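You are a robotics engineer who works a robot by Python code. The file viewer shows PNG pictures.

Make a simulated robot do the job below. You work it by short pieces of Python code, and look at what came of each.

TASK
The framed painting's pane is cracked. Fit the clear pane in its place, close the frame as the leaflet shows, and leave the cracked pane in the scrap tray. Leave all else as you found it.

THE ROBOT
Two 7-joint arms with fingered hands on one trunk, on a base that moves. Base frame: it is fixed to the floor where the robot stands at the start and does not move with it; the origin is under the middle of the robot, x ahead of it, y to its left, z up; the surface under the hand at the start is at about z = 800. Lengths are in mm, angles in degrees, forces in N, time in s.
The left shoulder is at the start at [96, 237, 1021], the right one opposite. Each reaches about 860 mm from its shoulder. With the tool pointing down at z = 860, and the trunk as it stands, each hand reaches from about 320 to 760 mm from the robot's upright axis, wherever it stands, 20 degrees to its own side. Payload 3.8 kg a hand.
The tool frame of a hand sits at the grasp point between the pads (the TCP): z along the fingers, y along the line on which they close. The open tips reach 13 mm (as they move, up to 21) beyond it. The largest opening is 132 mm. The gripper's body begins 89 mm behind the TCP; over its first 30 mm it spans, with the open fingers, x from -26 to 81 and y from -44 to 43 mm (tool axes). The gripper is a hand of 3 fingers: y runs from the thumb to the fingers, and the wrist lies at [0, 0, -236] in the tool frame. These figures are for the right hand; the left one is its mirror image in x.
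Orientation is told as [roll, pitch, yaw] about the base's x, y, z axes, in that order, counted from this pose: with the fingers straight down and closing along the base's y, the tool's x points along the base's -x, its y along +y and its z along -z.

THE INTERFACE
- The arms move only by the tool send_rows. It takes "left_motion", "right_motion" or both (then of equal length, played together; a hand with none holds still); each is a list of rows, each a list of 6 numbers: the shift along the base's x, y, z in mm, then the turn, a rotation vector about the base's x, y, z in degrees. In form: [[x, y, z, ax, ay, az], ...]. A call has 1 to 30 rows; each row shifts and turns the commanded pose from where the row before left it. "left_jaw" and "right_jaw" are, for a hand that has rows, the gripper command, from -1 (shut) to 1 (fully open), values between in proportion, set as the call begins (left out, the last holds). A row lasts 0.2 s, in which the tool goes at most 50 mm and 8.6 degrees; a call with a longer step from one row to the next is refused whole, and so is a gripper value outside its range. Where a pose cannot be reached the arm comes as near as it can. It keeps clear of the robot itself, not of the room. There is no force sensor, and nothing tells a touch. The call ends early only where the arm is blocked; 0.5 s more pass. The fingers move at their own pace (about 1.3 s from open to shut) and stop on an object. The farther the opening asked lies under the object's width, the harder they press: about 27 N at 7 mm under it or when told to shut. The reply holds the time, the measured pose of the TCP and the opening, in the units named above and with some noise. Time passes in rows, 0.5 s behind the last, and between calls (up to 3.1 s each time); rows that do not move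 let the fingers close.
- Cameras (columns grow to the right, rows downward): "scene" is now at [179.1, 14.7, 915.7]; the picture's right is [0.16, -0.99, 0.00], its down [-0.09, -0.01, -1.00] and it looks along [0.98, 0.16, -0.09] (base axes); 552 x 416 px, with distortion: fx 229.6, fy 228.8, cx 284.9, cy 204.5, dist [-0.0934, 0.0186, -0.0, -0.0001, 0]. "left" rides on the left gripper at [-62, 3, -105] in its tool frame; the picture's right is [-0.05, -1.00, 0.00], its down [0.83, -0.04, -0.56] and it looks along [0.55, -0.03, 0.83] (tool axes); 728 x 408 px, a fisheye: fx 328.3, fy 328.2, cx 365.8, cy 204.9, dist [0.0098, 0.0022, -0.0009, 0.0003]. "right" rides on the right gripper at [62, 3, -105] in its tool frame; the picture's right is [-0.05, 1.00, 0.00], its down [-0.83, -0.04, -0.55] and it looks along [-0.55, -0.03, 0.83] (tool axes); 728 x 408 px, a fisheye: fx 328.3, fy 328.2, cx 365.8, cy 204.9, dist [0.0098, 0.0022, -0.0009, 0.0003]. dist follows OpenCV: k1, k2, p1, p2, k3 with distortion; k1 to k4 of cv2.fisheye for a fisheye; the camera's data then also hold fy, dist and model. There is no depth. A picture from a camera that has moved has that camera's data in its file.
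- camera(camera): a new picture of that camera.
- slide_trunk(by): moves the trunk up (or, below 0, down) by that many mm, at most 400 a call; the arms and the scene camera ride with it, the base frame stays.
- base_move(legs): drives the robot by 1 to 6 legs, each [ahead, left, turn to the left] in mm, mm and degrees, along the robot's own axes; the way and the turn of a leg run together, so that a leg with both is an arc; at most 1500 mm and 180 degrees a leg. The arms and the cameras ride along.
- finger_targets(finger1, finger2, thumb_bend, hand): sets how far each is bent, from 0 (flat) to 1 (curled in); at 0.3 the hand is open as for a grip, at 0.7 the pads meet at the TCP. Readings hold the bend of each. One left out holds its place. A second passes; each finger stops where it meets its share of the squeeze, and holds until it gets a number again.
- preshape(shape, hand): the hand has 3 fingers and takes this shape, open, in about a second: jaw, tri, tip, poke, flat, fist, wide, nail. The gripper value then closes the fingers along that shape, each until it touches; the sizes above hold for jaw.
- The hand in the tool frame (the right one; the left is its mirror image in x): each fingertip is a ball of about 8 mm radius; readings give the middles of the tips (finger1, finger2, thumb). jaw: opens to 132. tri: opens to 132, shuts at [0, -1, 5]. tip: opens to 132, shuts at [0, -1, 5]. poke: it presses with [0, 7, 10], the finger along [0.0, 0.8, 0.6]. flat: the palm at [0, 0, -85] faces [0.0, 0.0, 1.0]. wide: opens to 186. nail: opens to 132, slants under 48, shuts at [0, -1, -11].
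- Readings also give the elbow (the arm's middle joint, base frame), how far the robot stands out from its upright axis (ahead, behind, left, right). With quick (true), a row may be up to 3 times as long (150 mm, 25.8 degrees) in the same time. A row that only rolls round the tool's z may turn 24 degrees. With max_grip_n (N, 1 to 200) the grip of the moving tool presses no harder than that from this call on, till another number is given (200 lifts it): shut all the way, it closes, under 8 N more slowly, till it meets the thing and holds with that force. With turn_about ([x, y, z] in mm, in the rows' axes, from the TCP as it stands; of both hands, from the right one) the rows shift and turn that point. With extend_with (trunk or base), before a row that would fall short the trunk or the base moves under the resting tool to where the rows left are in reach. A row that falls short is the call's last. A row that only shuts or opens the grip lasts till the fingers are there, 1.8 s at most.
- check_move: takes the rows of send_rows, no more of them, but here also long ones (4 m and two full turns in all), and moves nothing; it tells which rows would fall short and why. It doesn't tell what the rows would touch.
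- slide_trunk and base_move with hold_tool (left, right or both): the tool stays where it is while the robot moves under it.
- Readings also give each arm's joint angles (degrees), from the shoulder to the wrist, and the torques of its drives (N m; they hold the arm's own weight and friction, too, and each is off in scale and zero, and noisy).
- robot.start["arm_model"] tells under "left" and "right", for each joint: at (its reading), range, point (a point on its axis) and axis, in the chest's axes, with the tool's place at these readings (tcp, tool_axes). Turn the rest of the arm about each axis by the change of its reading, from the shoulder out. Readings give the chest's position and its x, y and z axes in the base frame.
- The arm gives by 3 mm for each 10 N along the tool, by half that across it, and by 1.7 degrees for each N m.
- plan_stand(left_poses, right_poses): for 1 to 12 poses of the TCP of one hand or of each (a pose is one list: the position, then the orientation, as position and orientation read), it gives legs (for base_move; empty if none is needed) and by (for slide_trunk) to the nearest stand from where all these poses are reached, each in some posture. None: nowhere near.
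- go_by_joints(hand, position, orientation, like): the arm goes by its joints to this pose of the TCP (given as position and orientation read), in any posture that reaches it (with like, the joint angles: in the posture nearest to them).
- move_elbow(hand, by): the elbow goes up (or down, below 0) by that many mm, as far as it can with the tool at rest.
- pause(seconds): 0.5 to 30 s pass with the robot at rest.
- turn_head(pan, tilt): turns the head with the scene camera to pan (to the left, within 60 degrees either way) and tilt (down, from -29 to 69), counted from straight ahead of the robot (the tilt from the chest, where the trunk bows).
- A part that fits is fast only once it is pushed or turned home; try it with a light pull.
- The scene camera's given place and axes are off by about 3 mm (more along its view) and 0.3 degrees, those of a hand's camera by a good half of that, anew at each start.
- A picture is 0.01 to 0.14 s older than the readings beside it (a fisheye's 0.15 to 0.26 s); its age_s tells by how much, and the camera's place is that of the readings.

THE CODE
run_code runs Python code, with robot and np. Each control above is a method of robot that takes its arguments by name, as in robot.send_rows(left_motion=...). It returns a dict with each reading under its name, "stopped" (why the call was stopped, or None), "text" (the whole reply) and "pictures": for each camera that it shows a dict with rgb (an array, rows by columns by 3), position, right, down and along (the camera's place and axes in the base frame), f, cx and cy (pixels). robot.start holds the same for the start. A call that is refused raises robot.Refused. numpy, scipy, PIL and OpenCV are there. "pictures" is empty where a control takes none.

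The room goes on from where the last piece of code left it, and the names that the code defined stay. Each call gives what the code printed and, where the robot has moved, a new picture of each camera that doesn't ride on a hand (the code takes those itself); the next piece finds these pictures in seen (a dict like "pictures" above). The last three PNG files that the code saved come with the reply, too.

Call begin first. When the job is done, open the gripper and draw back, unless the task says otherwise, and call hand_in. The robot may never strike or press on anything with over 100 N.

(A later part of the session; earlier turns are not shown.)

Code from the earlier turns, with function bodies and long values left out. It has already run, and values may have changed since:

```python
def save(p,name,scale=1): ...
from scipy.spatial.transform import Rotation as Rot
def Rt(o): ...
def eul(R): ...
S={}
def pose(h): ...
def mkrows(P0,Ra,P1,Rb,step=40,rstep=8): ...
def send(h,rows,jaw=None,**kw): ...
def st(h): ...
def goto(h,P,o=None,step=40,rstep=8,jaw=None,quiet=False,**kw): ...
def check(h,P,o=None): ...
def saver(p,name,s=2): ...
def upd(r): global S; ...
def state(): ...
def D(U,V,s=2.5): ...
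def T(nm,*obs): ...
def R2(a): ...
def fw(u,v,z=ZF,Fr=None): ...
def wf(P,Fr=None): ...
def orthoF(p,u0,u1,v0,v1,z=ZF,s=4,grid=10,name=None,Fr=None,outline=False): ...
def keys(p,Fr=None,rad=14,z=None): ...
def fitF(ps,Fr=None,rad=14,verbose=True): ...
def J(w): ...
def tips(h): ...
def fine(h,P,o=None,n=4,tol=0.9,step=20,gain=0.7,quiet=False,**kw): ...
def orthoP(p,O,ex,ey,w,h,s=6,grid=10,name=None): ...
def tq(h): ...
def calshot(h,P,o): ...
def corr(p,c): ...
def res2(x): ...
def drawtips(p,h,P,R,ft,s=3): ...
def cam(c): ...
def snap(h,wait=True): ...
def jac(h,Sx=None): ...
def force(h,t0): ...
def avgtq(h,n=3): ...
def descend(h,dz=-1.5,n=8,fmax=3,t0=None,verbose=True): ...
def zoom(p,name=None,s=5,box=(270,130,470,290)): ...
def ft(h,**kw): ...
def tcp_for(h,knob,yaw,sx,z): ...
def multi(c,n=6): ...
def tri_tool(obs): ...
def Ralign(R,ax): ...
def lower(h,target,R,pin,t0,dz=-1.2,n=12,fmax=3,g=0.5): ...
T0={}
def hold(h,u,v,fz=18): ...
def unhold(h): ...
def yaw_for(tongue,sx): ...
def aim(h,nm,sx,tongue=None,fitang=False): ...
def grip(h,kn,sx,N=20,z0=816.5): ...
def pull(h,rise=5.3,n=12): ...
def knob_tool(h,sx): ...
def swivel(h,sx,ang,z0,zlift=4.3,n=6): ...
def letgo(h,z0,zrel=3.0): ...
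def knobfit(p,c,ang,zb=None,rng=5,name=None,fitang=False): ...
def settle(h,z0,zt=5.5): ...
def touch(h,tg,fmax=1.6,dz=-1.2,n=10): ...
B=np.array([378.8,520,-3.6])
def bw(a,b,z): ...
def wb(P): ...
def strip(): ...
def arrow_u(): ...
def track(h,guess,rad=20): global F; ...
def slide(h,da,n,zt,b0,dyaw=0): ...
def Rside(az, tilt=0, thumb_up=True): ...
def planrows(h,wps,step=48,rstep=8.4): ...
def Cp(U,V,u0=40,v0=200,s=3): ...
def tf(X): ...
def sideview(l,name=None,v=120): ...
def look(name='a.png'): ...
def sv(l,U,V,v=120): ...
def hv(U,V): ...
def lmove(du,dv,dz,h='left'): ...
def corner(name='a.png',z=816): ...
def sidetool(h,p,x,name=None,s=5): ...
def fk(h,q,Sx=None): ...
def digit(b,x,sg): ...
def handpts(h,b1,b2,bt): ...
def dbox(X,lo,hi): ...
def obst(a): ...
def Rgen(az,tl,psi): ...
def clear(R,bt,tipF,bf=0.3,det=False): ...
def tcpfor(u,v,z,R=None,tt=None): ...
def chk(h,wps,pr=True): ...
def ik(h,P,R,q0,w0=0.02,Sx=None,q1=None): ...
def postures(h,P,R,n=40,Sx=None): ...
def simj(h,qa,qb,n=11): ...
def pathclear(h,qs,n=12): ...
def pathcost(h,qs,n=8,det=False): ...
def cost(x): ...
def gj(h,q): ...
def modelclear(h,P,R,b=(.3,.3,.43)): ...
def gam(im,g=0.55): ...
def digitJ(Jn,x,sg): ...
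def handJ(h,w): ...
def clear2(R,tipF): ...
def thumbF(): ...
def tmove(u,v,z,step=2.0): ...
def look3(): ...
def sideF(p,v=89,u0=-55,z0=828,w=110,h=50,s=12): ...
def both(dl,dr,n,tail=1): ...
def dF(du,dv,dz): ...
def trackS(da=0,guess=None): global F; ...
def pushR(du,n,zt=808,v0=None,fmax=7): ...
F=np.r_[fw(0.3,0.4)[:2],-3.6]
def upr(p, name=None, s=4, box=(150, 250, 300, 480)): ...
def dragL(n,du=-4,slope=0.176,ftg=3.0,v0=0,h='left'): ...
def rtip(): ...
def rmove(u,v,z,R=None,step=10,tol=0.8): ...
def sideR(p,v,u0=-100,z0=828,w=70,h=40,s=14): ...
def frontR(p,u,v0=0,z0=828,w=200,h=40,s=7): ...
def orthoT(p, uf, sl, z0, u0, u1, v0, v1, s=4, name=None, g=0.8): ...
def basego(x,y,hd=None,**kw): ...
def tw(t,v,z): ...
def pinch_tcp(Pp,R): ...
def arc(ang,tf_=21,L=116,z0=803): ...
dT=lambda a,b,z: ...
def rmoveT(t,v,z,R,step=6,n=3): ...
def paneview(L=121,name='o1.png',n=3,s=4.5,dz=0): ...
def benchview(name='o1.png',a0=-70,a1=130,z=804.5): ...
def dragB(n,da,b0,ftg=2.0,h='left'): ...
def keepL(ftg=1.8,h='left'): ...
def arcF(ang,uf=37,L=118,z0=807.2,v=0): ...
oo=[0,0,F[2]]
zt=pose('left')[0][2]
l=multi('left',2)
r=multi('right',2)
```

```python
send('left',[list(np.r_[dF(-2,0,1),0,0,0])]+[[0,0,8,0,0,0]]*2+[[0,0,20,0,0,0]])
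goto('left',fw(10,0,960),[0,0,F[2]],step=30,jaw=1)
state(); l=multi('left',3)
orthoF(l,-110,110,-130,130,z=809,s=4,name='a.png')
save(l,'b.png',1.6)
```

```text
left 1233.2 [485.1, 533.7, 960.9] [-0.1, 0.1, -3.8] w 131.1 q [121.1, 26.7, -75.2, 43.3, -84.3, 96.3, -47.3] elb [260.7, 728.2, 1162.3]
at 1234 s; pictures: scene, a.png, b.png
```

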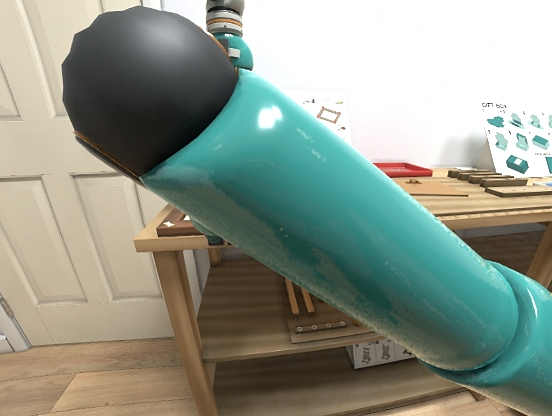

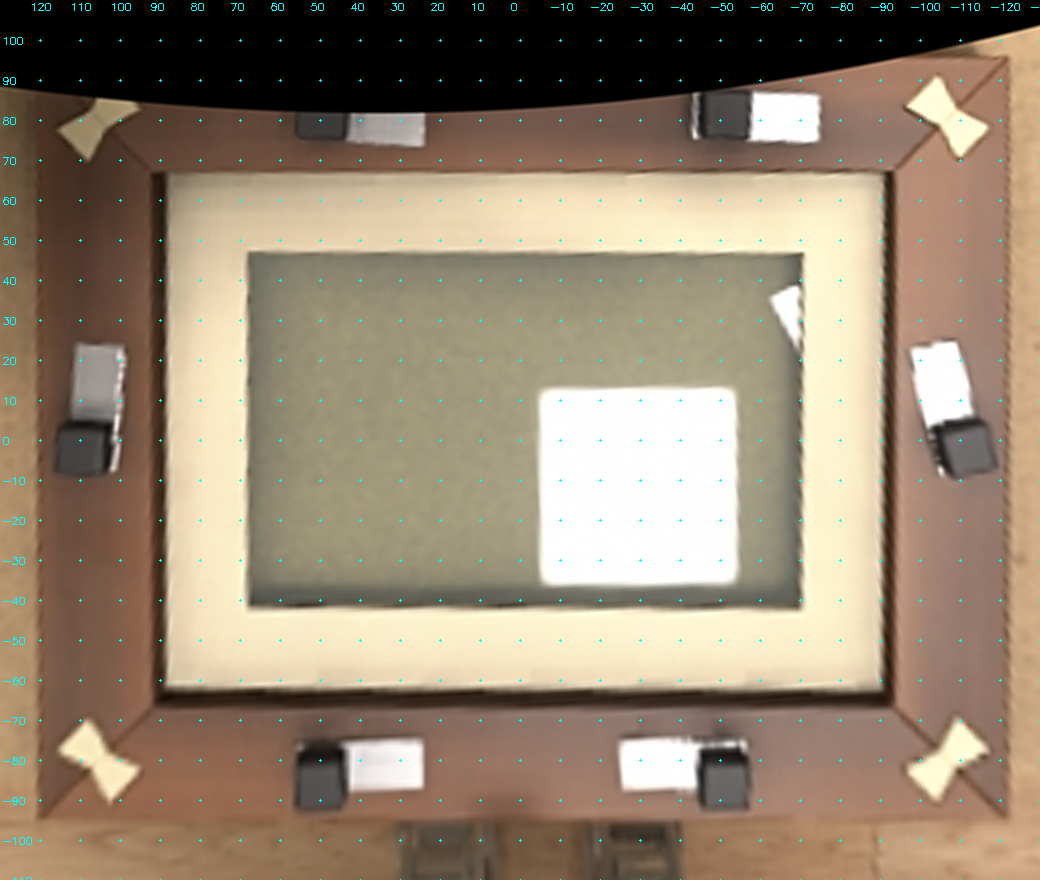

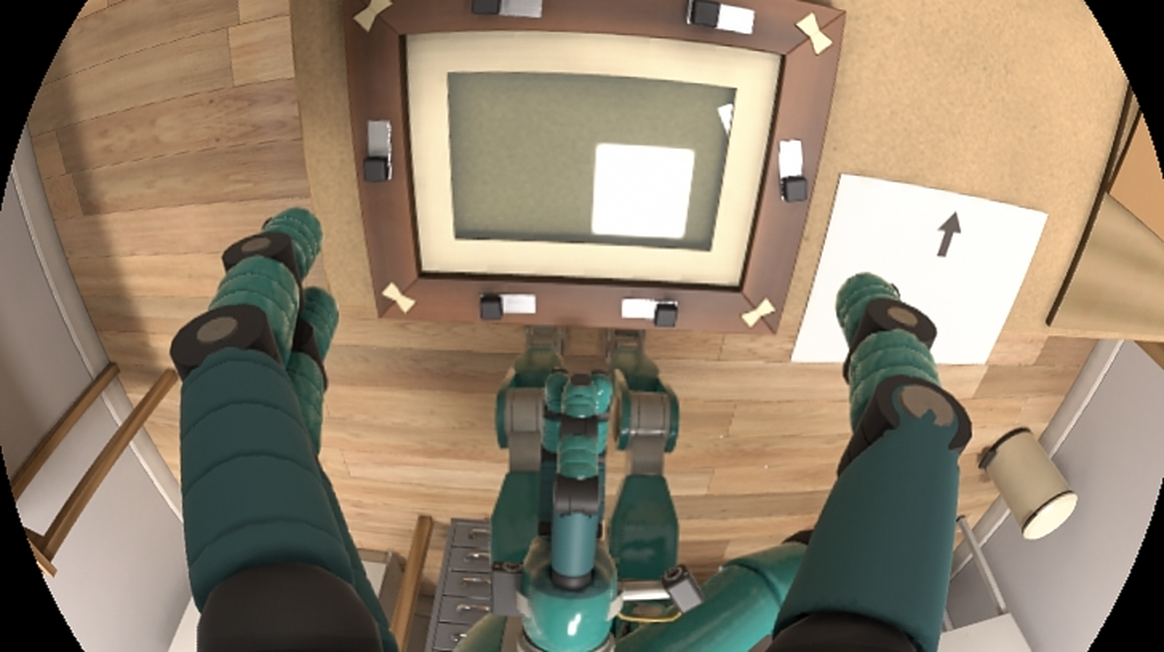

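```python
Rk=Rside(B[2],0)
print(wb(pose('right')[0]),pose('right')[0])
P0,R0=pose('right')
w=[(bw(-75,wb(P0)[1],850),R0),(bw(-80,-212.5,840),Rk),(bw(-80,-212.5,801.5),Rk),(bw(-45,-212.5,801.5),Rk),(bw(-19.8,-212.5,801.5),Rk)]
chk('right',w)
l=benchview('o1.png',z=802.7)
```

```text
[-25.05  17.56] [354.9 539.1 847.4]
8 every row is in reach
at 1234 s; pictures: scene, o1.png
```

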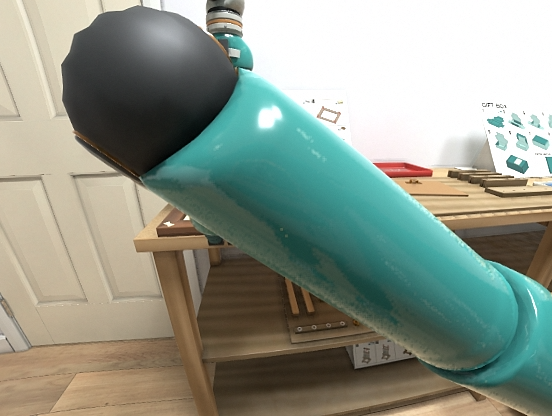

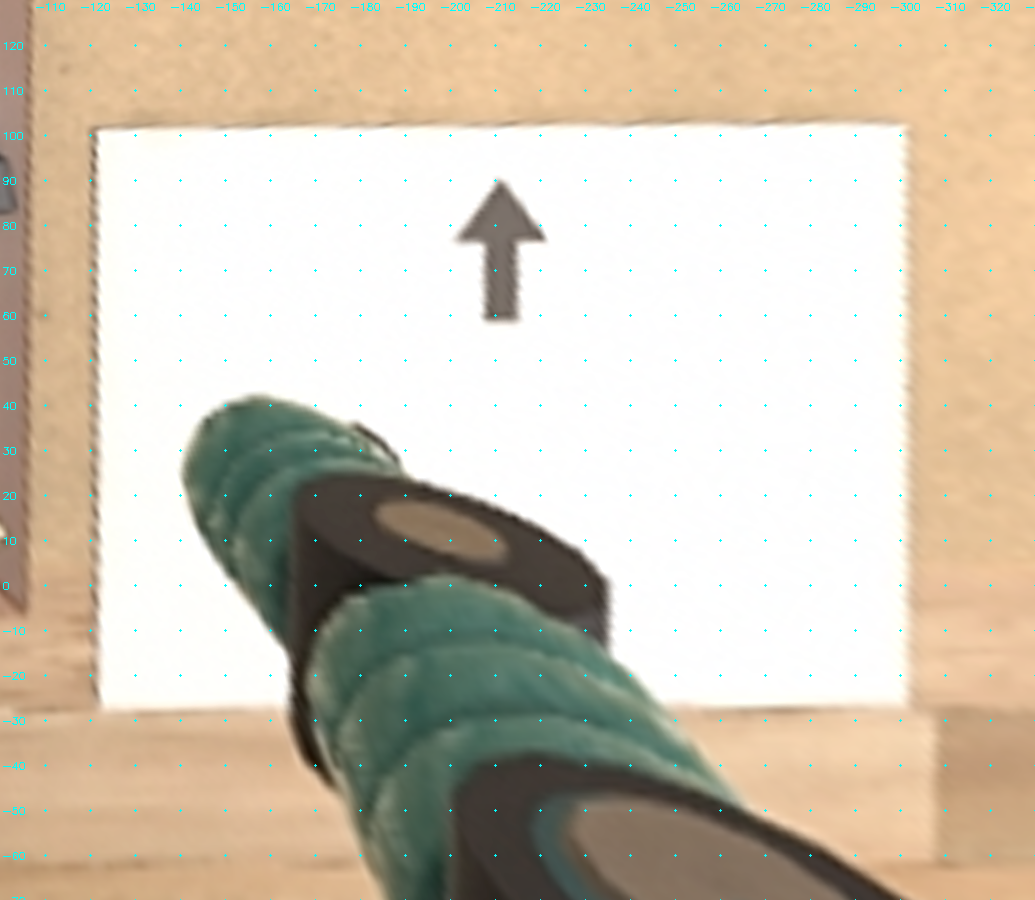

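```python
w=[(bw(-75,wb(P0)[1],850),R0,25),(bw(-80,-212,840),Rk,40),(bw(-80,-212,801.5),Rk,20)]
send('right',planrows('right',w),jaw=J(24))
goto('right',bw(-45,-212,801.5),Rk,step=15,quiet=True); fine('right',bw(-45,-212,801.5),Rk)
print(np.round([np.r_[wb(t),t[2]] for t in tips('right')],1))
state(); r=multi('right',2); upr(r,'b.png',s=2.5,box=(0,200,408,560))
```

```text
right 1242.3 [320.0, 310.8, 802.0] [-3.5, -33.7, 2.0] w 22.2 q [73.3, 72.1, -63.6, 134.9, 37.8, -80.2, -9.5] elb [95.5, 40.2, 1037.7]
[[ -40.  -224.4  782.5]
 [ -39.9 -200.7  782.3]
 [ -40.4 -211.9  823. ]]
at 1243 s; pictures: scene, b.png
```

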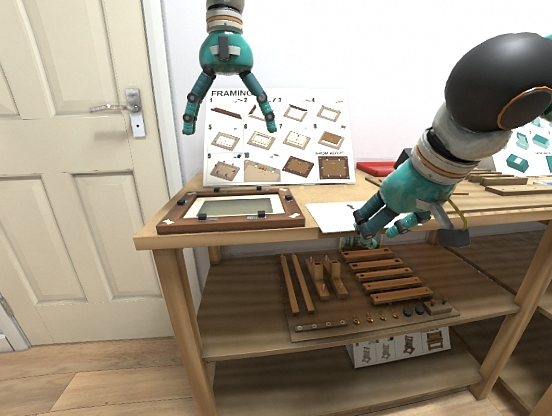

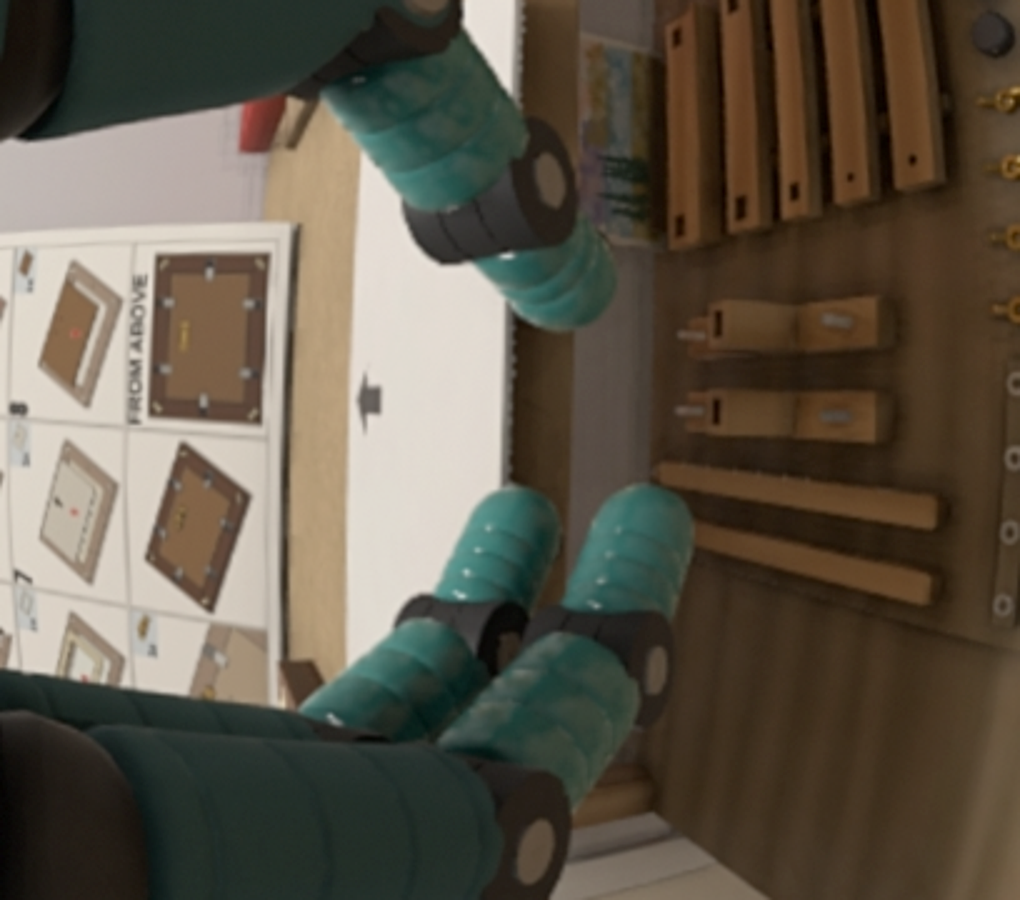

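```python
print(R0.round(2))
R0=np.diag([-1.,1,-1])
state(); st('right'); st('left'); print(np.round([np.r_[wb(t),t[2]] for t in tips('right')],1))
l=benchview('o1.png',z=802.7); save(l,'a.png',1.6)
```

```text
[[-0.08 -0.56  0.83]
 [-1.    0.05 -0.07]
 [-0.   -0.83 -0.56]]
right 1243.3 [320.0, 310.8, 802.0] [-3.5, -33.7, 2.0] w 22.2 q [73.3, 72.1, -63.6, 134.9, 37.8, -80.2, -9.5] elb [95.5, 40.2, 1037.7]
left 1243.3 [485.1, 533.3, 960.8] [-0.1, 0.2, -3.8] w 131.3 q [121.7, 26.9, -75.0, 43.5, -84.2, 96.6, -47.1] elb [262.6, 728.4, 1158.1]
[[ -53.4 -194.   789.8]
 [ -33.9 -191.9  802.9]
 [ -40.8 -233.4  799.1]]
at 1244 s; pictures: scene, o1.png, a.png
```

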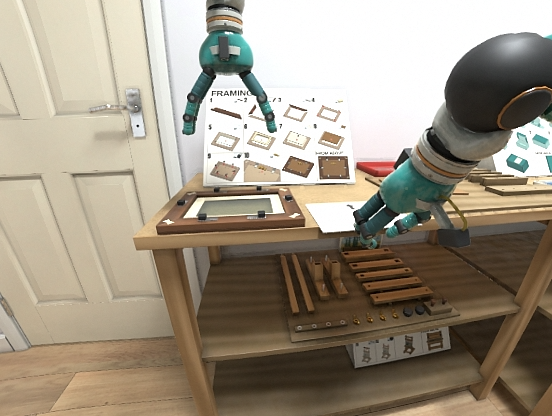

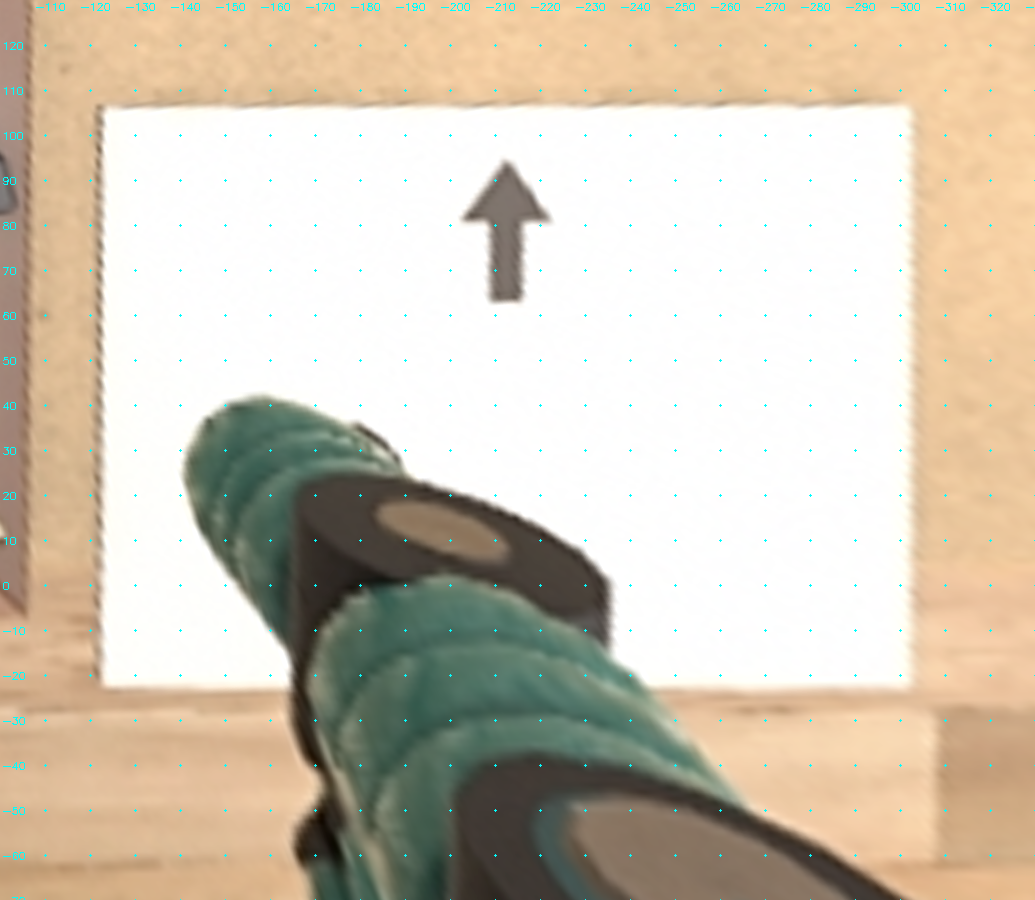

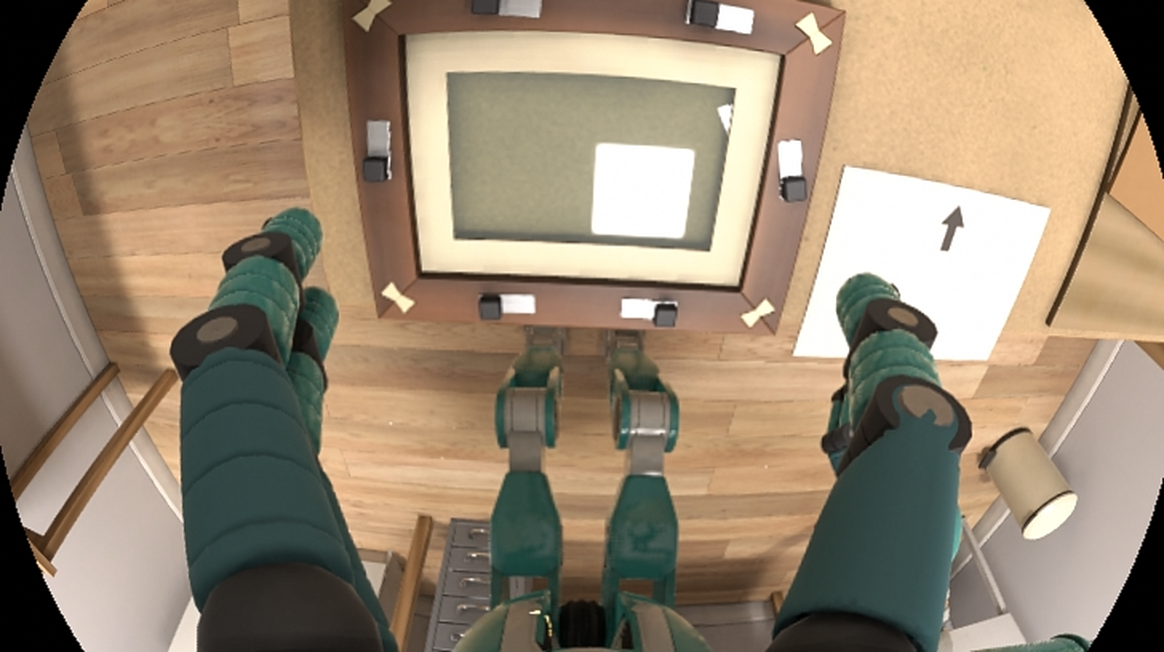

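```python
def Rt(o,_R=np.diag([-1.,1,-1])): return Rot.from_euler('xyz',o,degrees=True).as_matrix()@_R
def eul(R,_R=np.diag([-1.,1,-1])): return Rot.from_matrix(R@_R.T).as_euler('xyz',degrees=True)
Pa,Ra_=pose('right')
w=[(bw(-90,-212,805),Ra_,15),(bw(-90,-212,801.5),Rk,20)]
chk('right',[x[:2] for x in w]+[(bw(-17.5,-212,801.5),Rk)])
send('right',planrows('right',w),jaw=J(24)); st('right')
print(np.round([np.r_[wb(t),t[2]] for t in tips('right')],1))
```

```text
5 every row is in reach
right 1247.4 [275.9, 313.6, 800.8] [-90.1, 0.0, 86.3] w 22.3 q [42.1, 59.3, -79.5, 128.7, -63.8, -88.5, -74.2] elb [0.6, 54.8, 909.2]
[[ -84.1 -224.2  781.3]
 [ -84.1 -200.7  781.1]
 [ -84.6 -211.8  821.8]]
at 1247 s; pictures: scene
```

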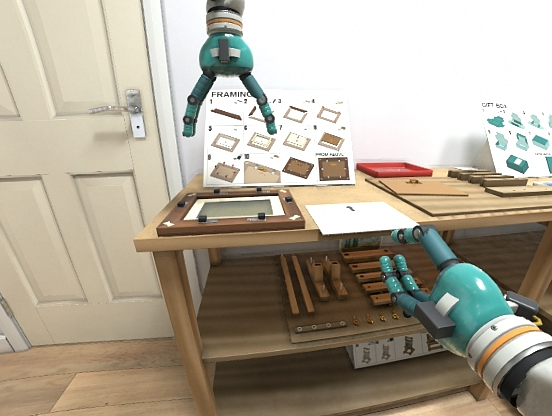

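```python
goto('right',bw(-40,-212,801.5),Rk,step=15,quiet=True); fine('right',bw(-40,-212,801.5),Rk,quiet=True)
T0['right']=avgtq('right',2)
goto('right',bw(-21,-212,801.5),Rk,step=6,quiet=True); fine('right',bw(-17.5,-212,801.5),Rk)
print(np.round([np.r_[wb(t),t[2]] for t in tips('right')],1),force('right',T0['right']).round(1))
state(); r=multi('right',2); upr(r,'b.png',s=2.5,box=(0,200,408,560))
```

```text
right 1254.9 [347.3, 307.0, 801.3] [-89.9, -0.5, 86.2] w 22.3 q [48.6, 58.9, -75.0, 121.1, -55.1, -81.5, -70.8] elb [29.7, 58.7, 919.4]
[[ -12.5 -226.2  781.7]
 [ -12.5 -202.6  781.7]
 [ -12.8 -214.1  822.3]] [-2.3 -0.5  0.3]
at 1255 s; pictures: scene, b.png
```

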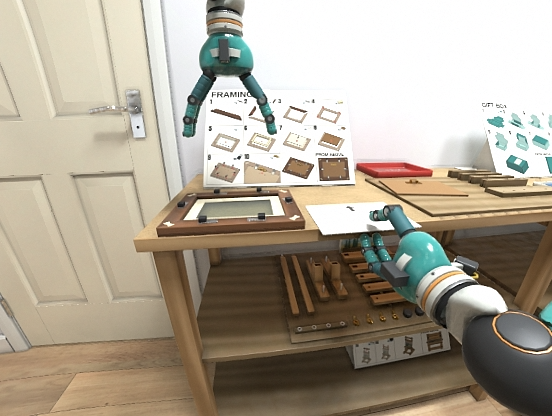

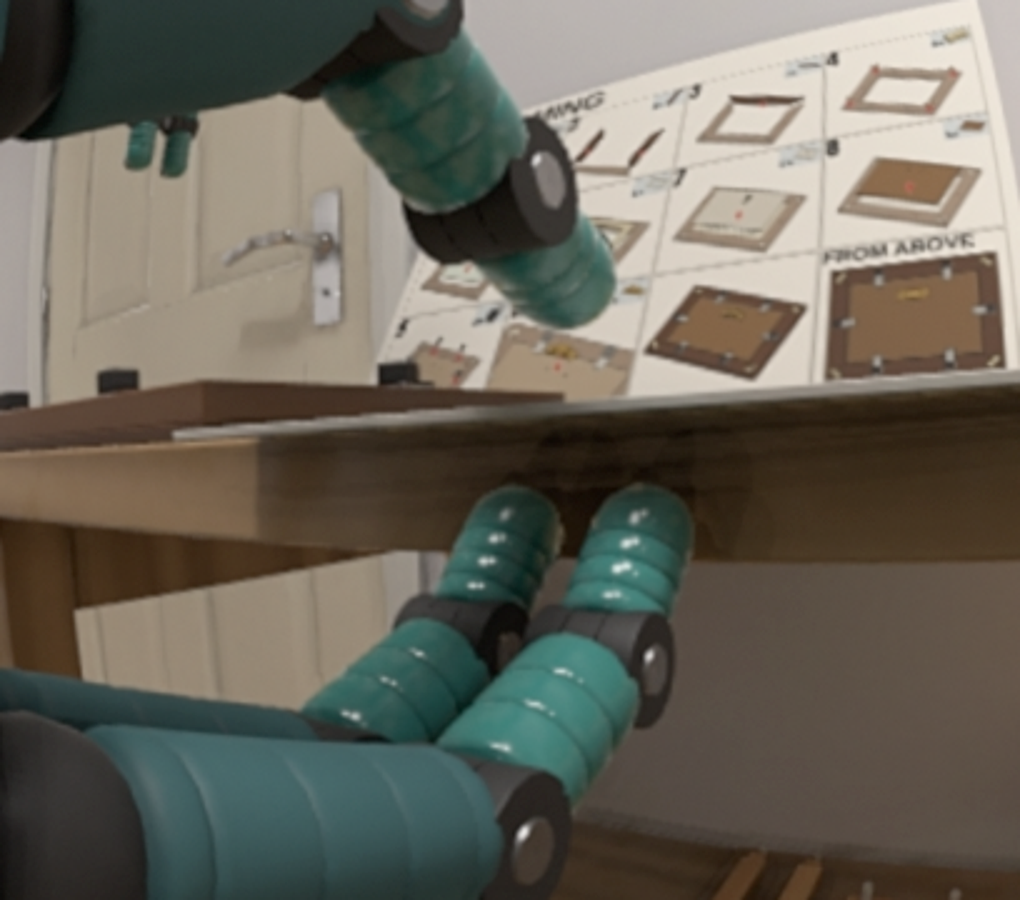

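```python
send('right',[[0]*6]*3,jaw=J(8),max_grip_n=6)
send('right',[[0]*6]*6,jaw=-1,max_grip_n=6)
send('right',[[0]*6]*3,jaw=-1,max_grip_n=20); state(); st('right')
Pk=pose('right')[0]; print(np.round([np.r_[wb(t),t[2]] for t in tips('right')],1))
l=benchview('o1.png',z=802.7)
send('right',[[0,0,3,0,0,0]]*3+[[0,0,8,0,0,0]]*2+[[0]*6]); state(); st('right')
r=multi('right',2); upr(r,'b.png',s=2.5,box=(0,200,408,560))
```

```text
right 1259.7 [347.4, 307.1, 801.3] [-89.8, -0.3, 86.2] w 0.0 q [48.6, 58.9, -75.0, 121.1, -55.1, -81.4, -70.8] elb [29.7, 58.7, 919.4]
[[ -13.3 -226.4  795.4]
 [ -13.8 -202.2  795.2]
 [ -13.9 -214.4  808.3]]
right 1262.1 [345.8, 307.5, 827.7] [-89.9, -0.5, 86.3] w 0.0 q [50.5, 61.4, -74.5, 126.0, -52.3, -82.9, -73.3] elb [35.0, 52.8, 931.4]
at 1262 s; pictures: scene, o1.png, b.png
```

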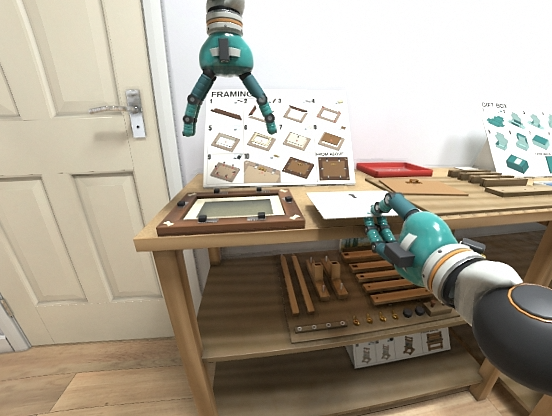

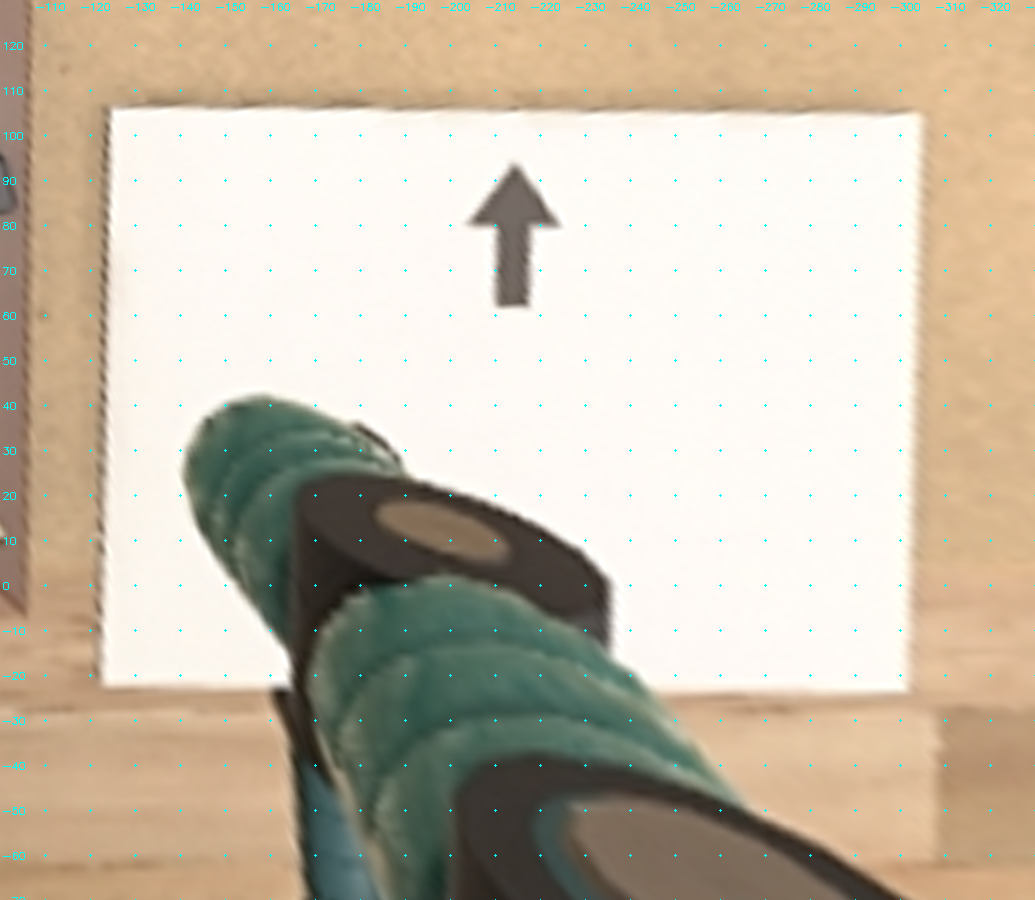

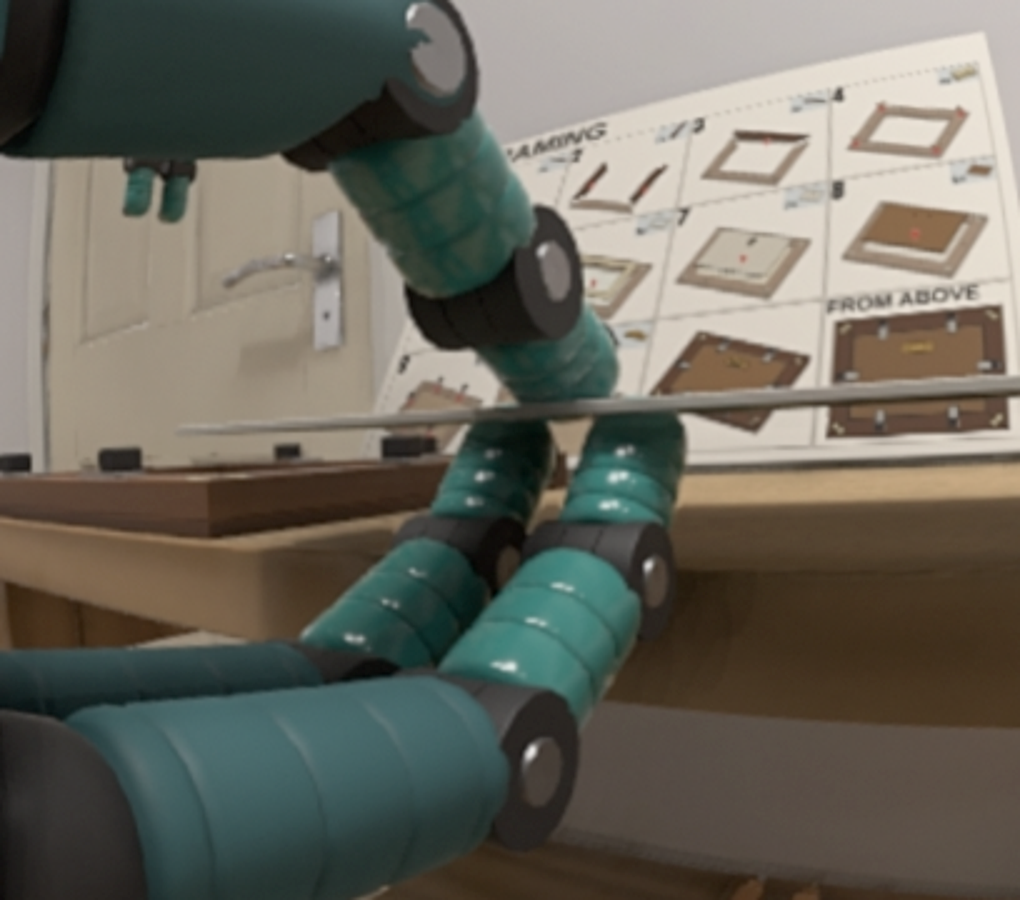

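```python
Pa=pose('right')[0]
Rp=Rside(F[2]+0.4,-15)
w=[(Pa+[0,0,45],Rk,15),(fw(-109,-2,875),Rside(F[2]+0.4,0),30),(fw(-108,-2,862),Rp,10)]
chk('right',[x[:2] for x in w]+[(fw(-107,-2,840),Rp)])
send('right',planrows('right',w,rstep=4)); fine('right',fw(-108,-2,860),Rp)
l=paneview(L=123.5); r=multi('right',2); upr(r,'b.png',s=2.5,box=(0,200,408,560))
```

```text
5 every row is in reach
right 1267.6 [363.8, 537.3, 861.2] [-75.1, 0.2, 86.8] w 0.0 q [64.5, 20.8, -67.1, 116.3, -31.3, -99.6, -104.2] elb [127.7, 258.8, 863.4]
tcp [-107.1   -2.6  859.9] [-75.1, 0.2, 86.8] far 12.3 829.1
at 1268 s; pictures: scene, o1.png, b.png
```

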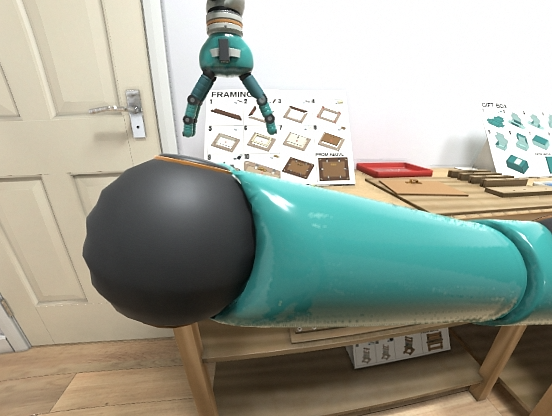

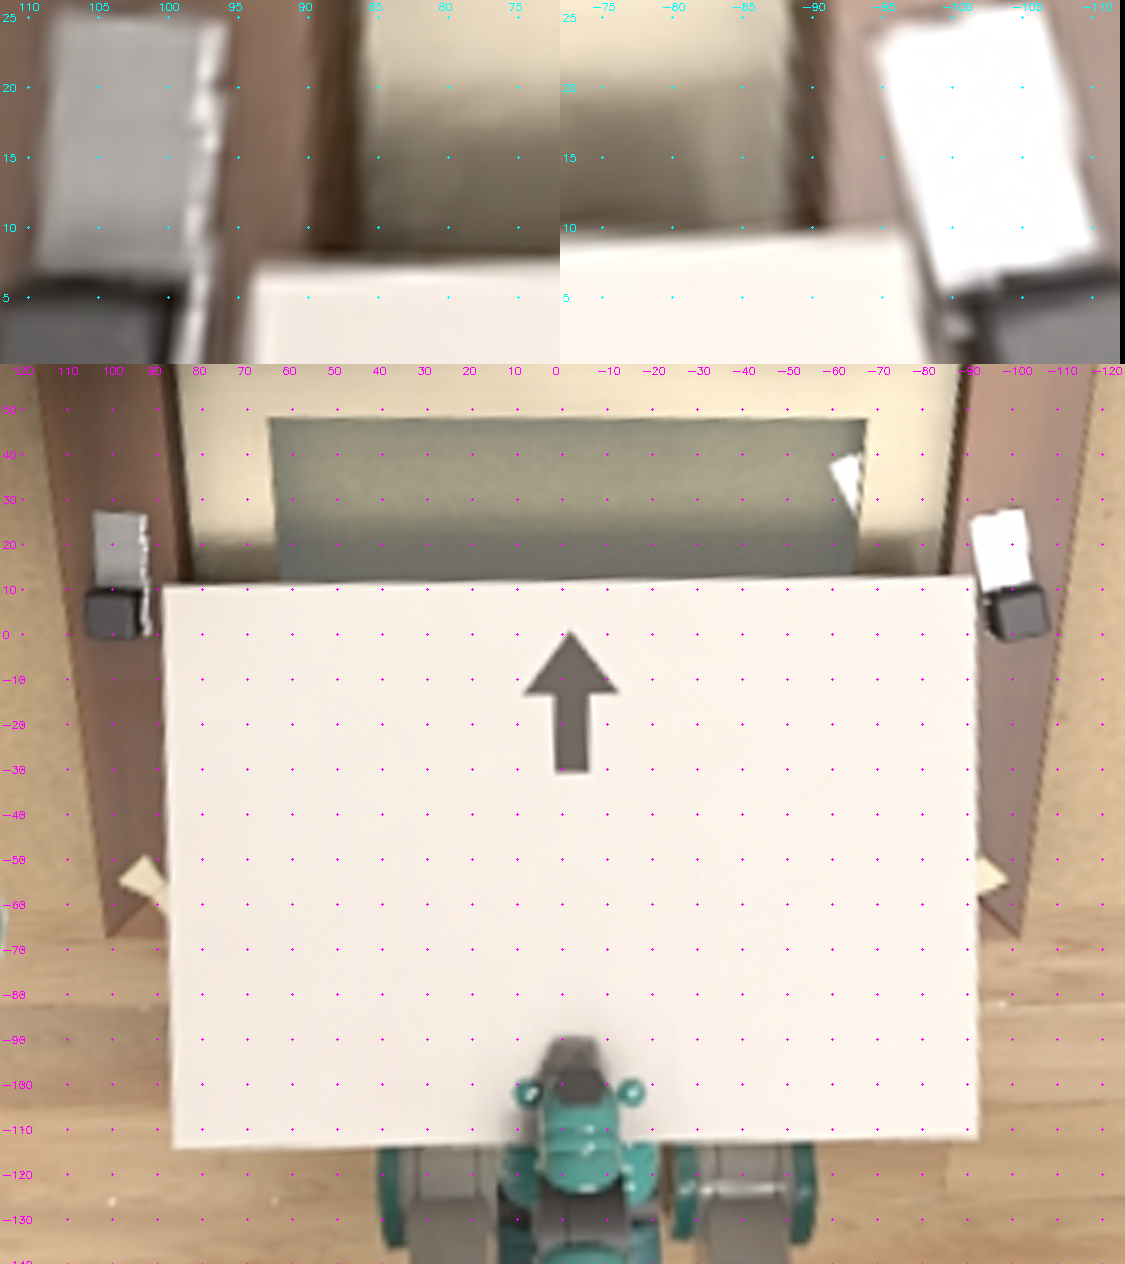

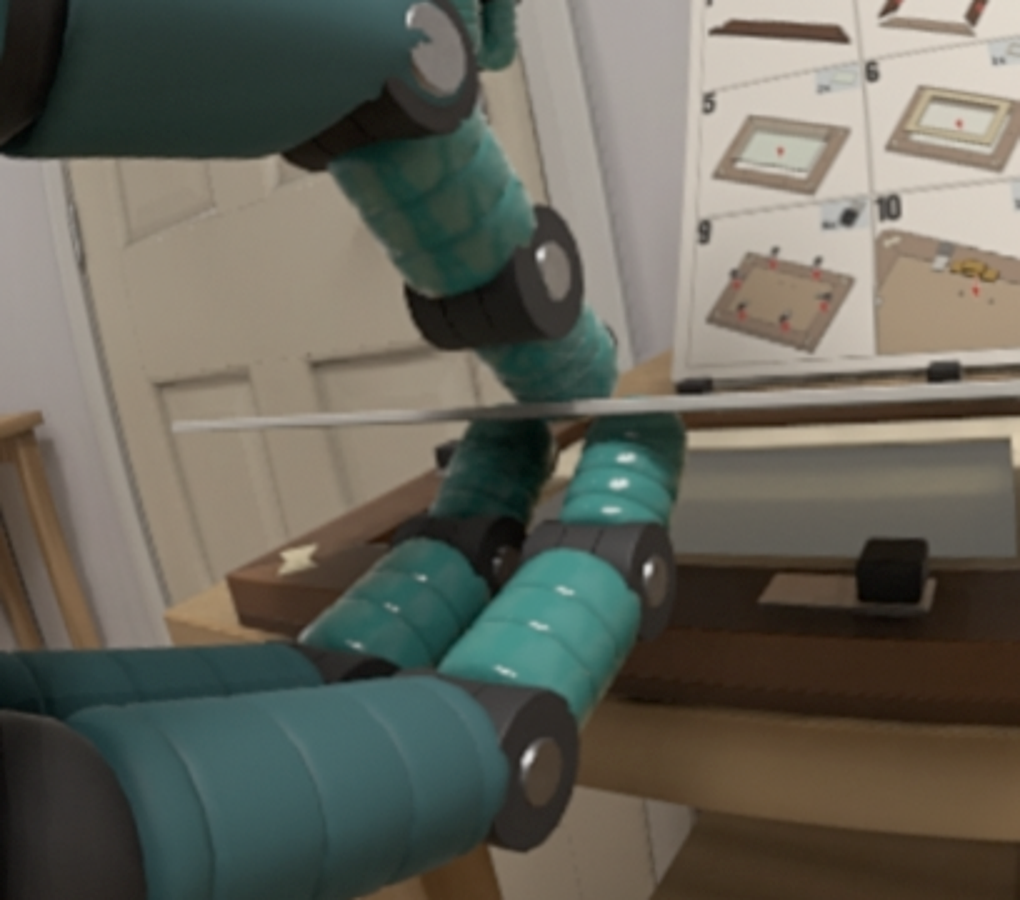

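```python
Rp=Rside(-4.0,-15)
fine('right',fw(-107,-0.5,850),Rp,tol=0.7,n=5)
l=paneview(L=123.5); r=multi('right',2); upr(r,'b.png',s=2.5,box=(0,200,408,560))
```

```text
right 1271.0 [365.2, 539.4, 850.3] [-74.5, -0.3, 86.0] w 0.0 q [63.9, 19.9, -67.3, 114.4, -31.8, -99.2, -103.0] elb [123.7, 261.9, 858.0]
tcp [-107.9   -0.8  850.1] [-74.6, -0.3, 85.9] far 11.2 818.3
at 1272 s; pictures: scene, o1.png, b.png
```

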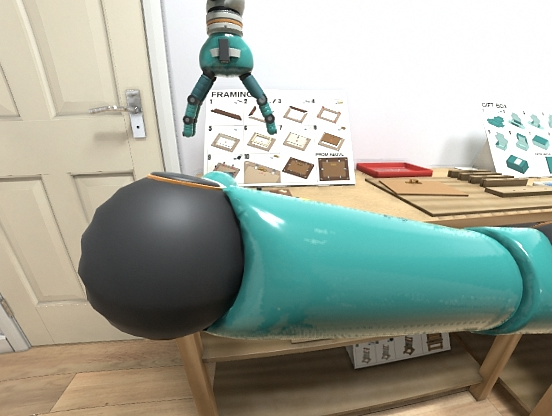

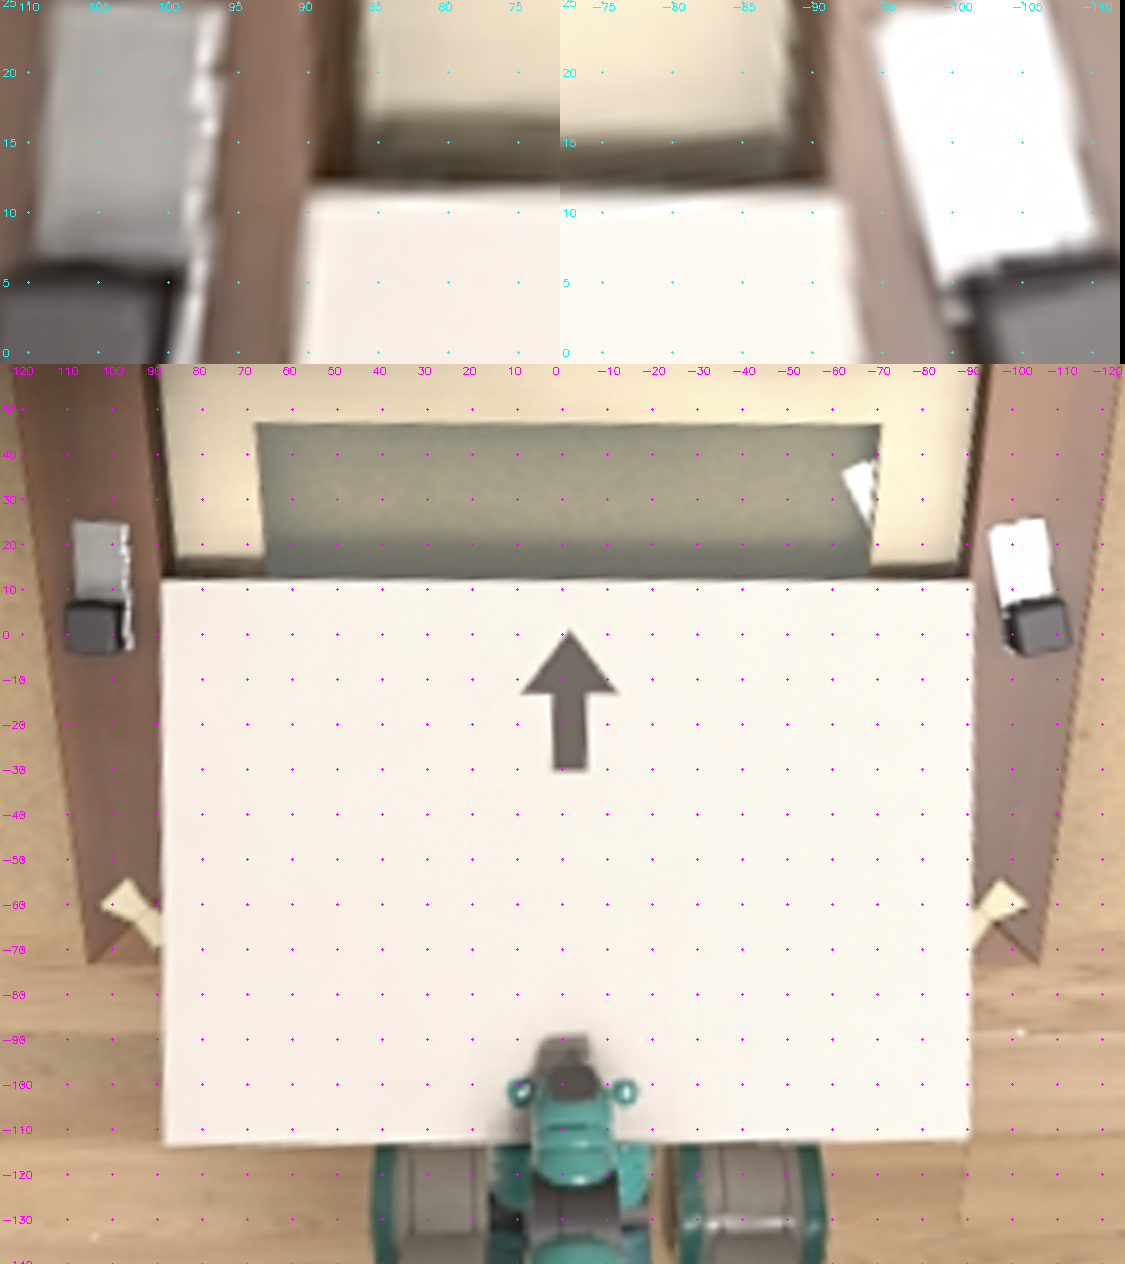

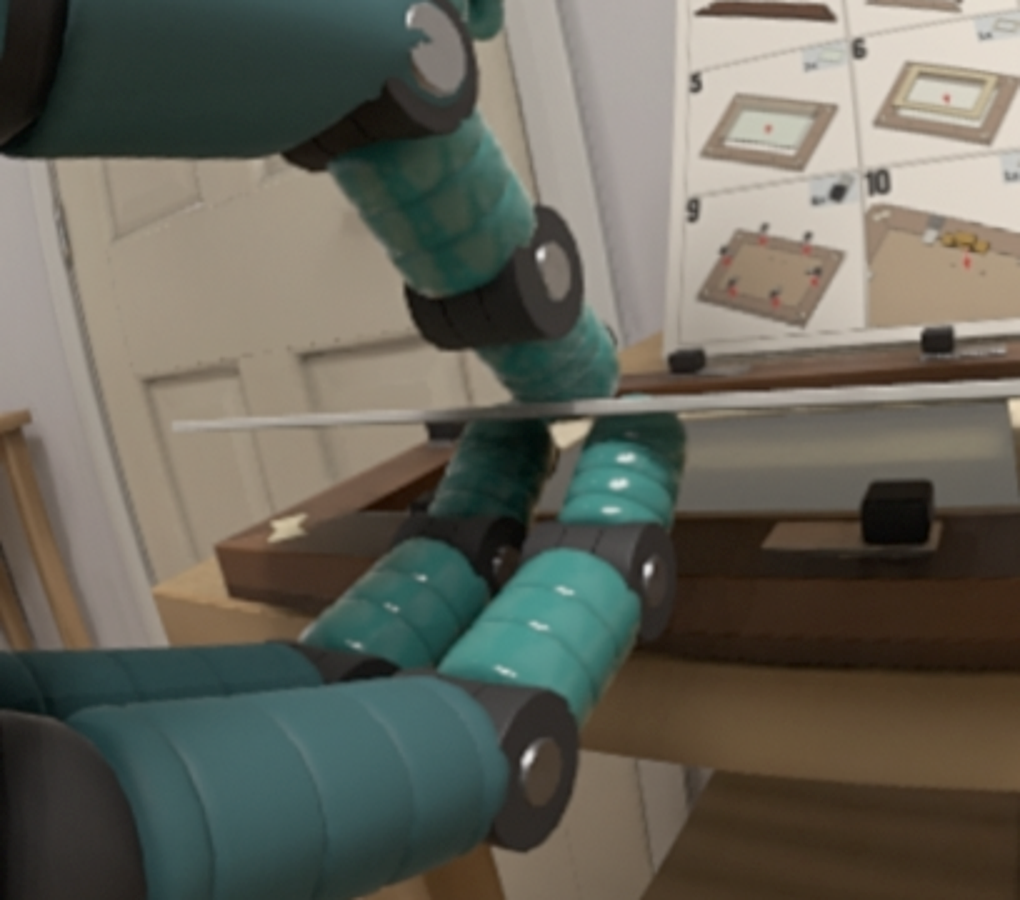

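```python
fine('right',fw(-107,0,848),Rp,tol=0.6,n=4)
T0['right']=avgtq('right',2)
for i in range(3):
    P,R=pose('right'); e=tf(P); d=dF(0.3*(-107-e[0]),0.4*(-0.1-e[1]),-1.6); rv=0.4*Rot.from_matrix(Rp@R.T).as_rotvec(degrees=True)
    send('right',[list(np.r_[d,rv]),[0]*6]); print(tf(pose('right')[0]).round(1),S['right_orientation'],force('right',T0['right']).round(1))
l=paneview(L=123.5); r=multi('right',2); upr(r,'b.png',s=2.5,box=(0,200,408,560))
```

```text
right 1273.5 [365.8, 538.4, 848.1] [-75.0, -0.1, 86.1] w 0.0 q [63.7, 20.0, -67.7, 113.8, -32.4, -98.6, -102.5] elb [127.6, 259.7, 854.7]
[-105.2    0.7  847.2] [-75.0, -0.1, 86.0] [ 0.9 -0.3 -0.3]
[-107.    -0.4  845.6] [-75.0, -0.1, 86.0] [ 1.4 -0.4 -0.2]
[-107.    -1.2  843.5] [-75.0, -0.1, 86.0] [ 0.6 -0.4 -0.1]
tcp [-107.    -1.2  843.5] [-75.0, -0.1, 86.0] far 12.3 812.5
at 1276 s; pictures: scene, o1.png, b.png
```

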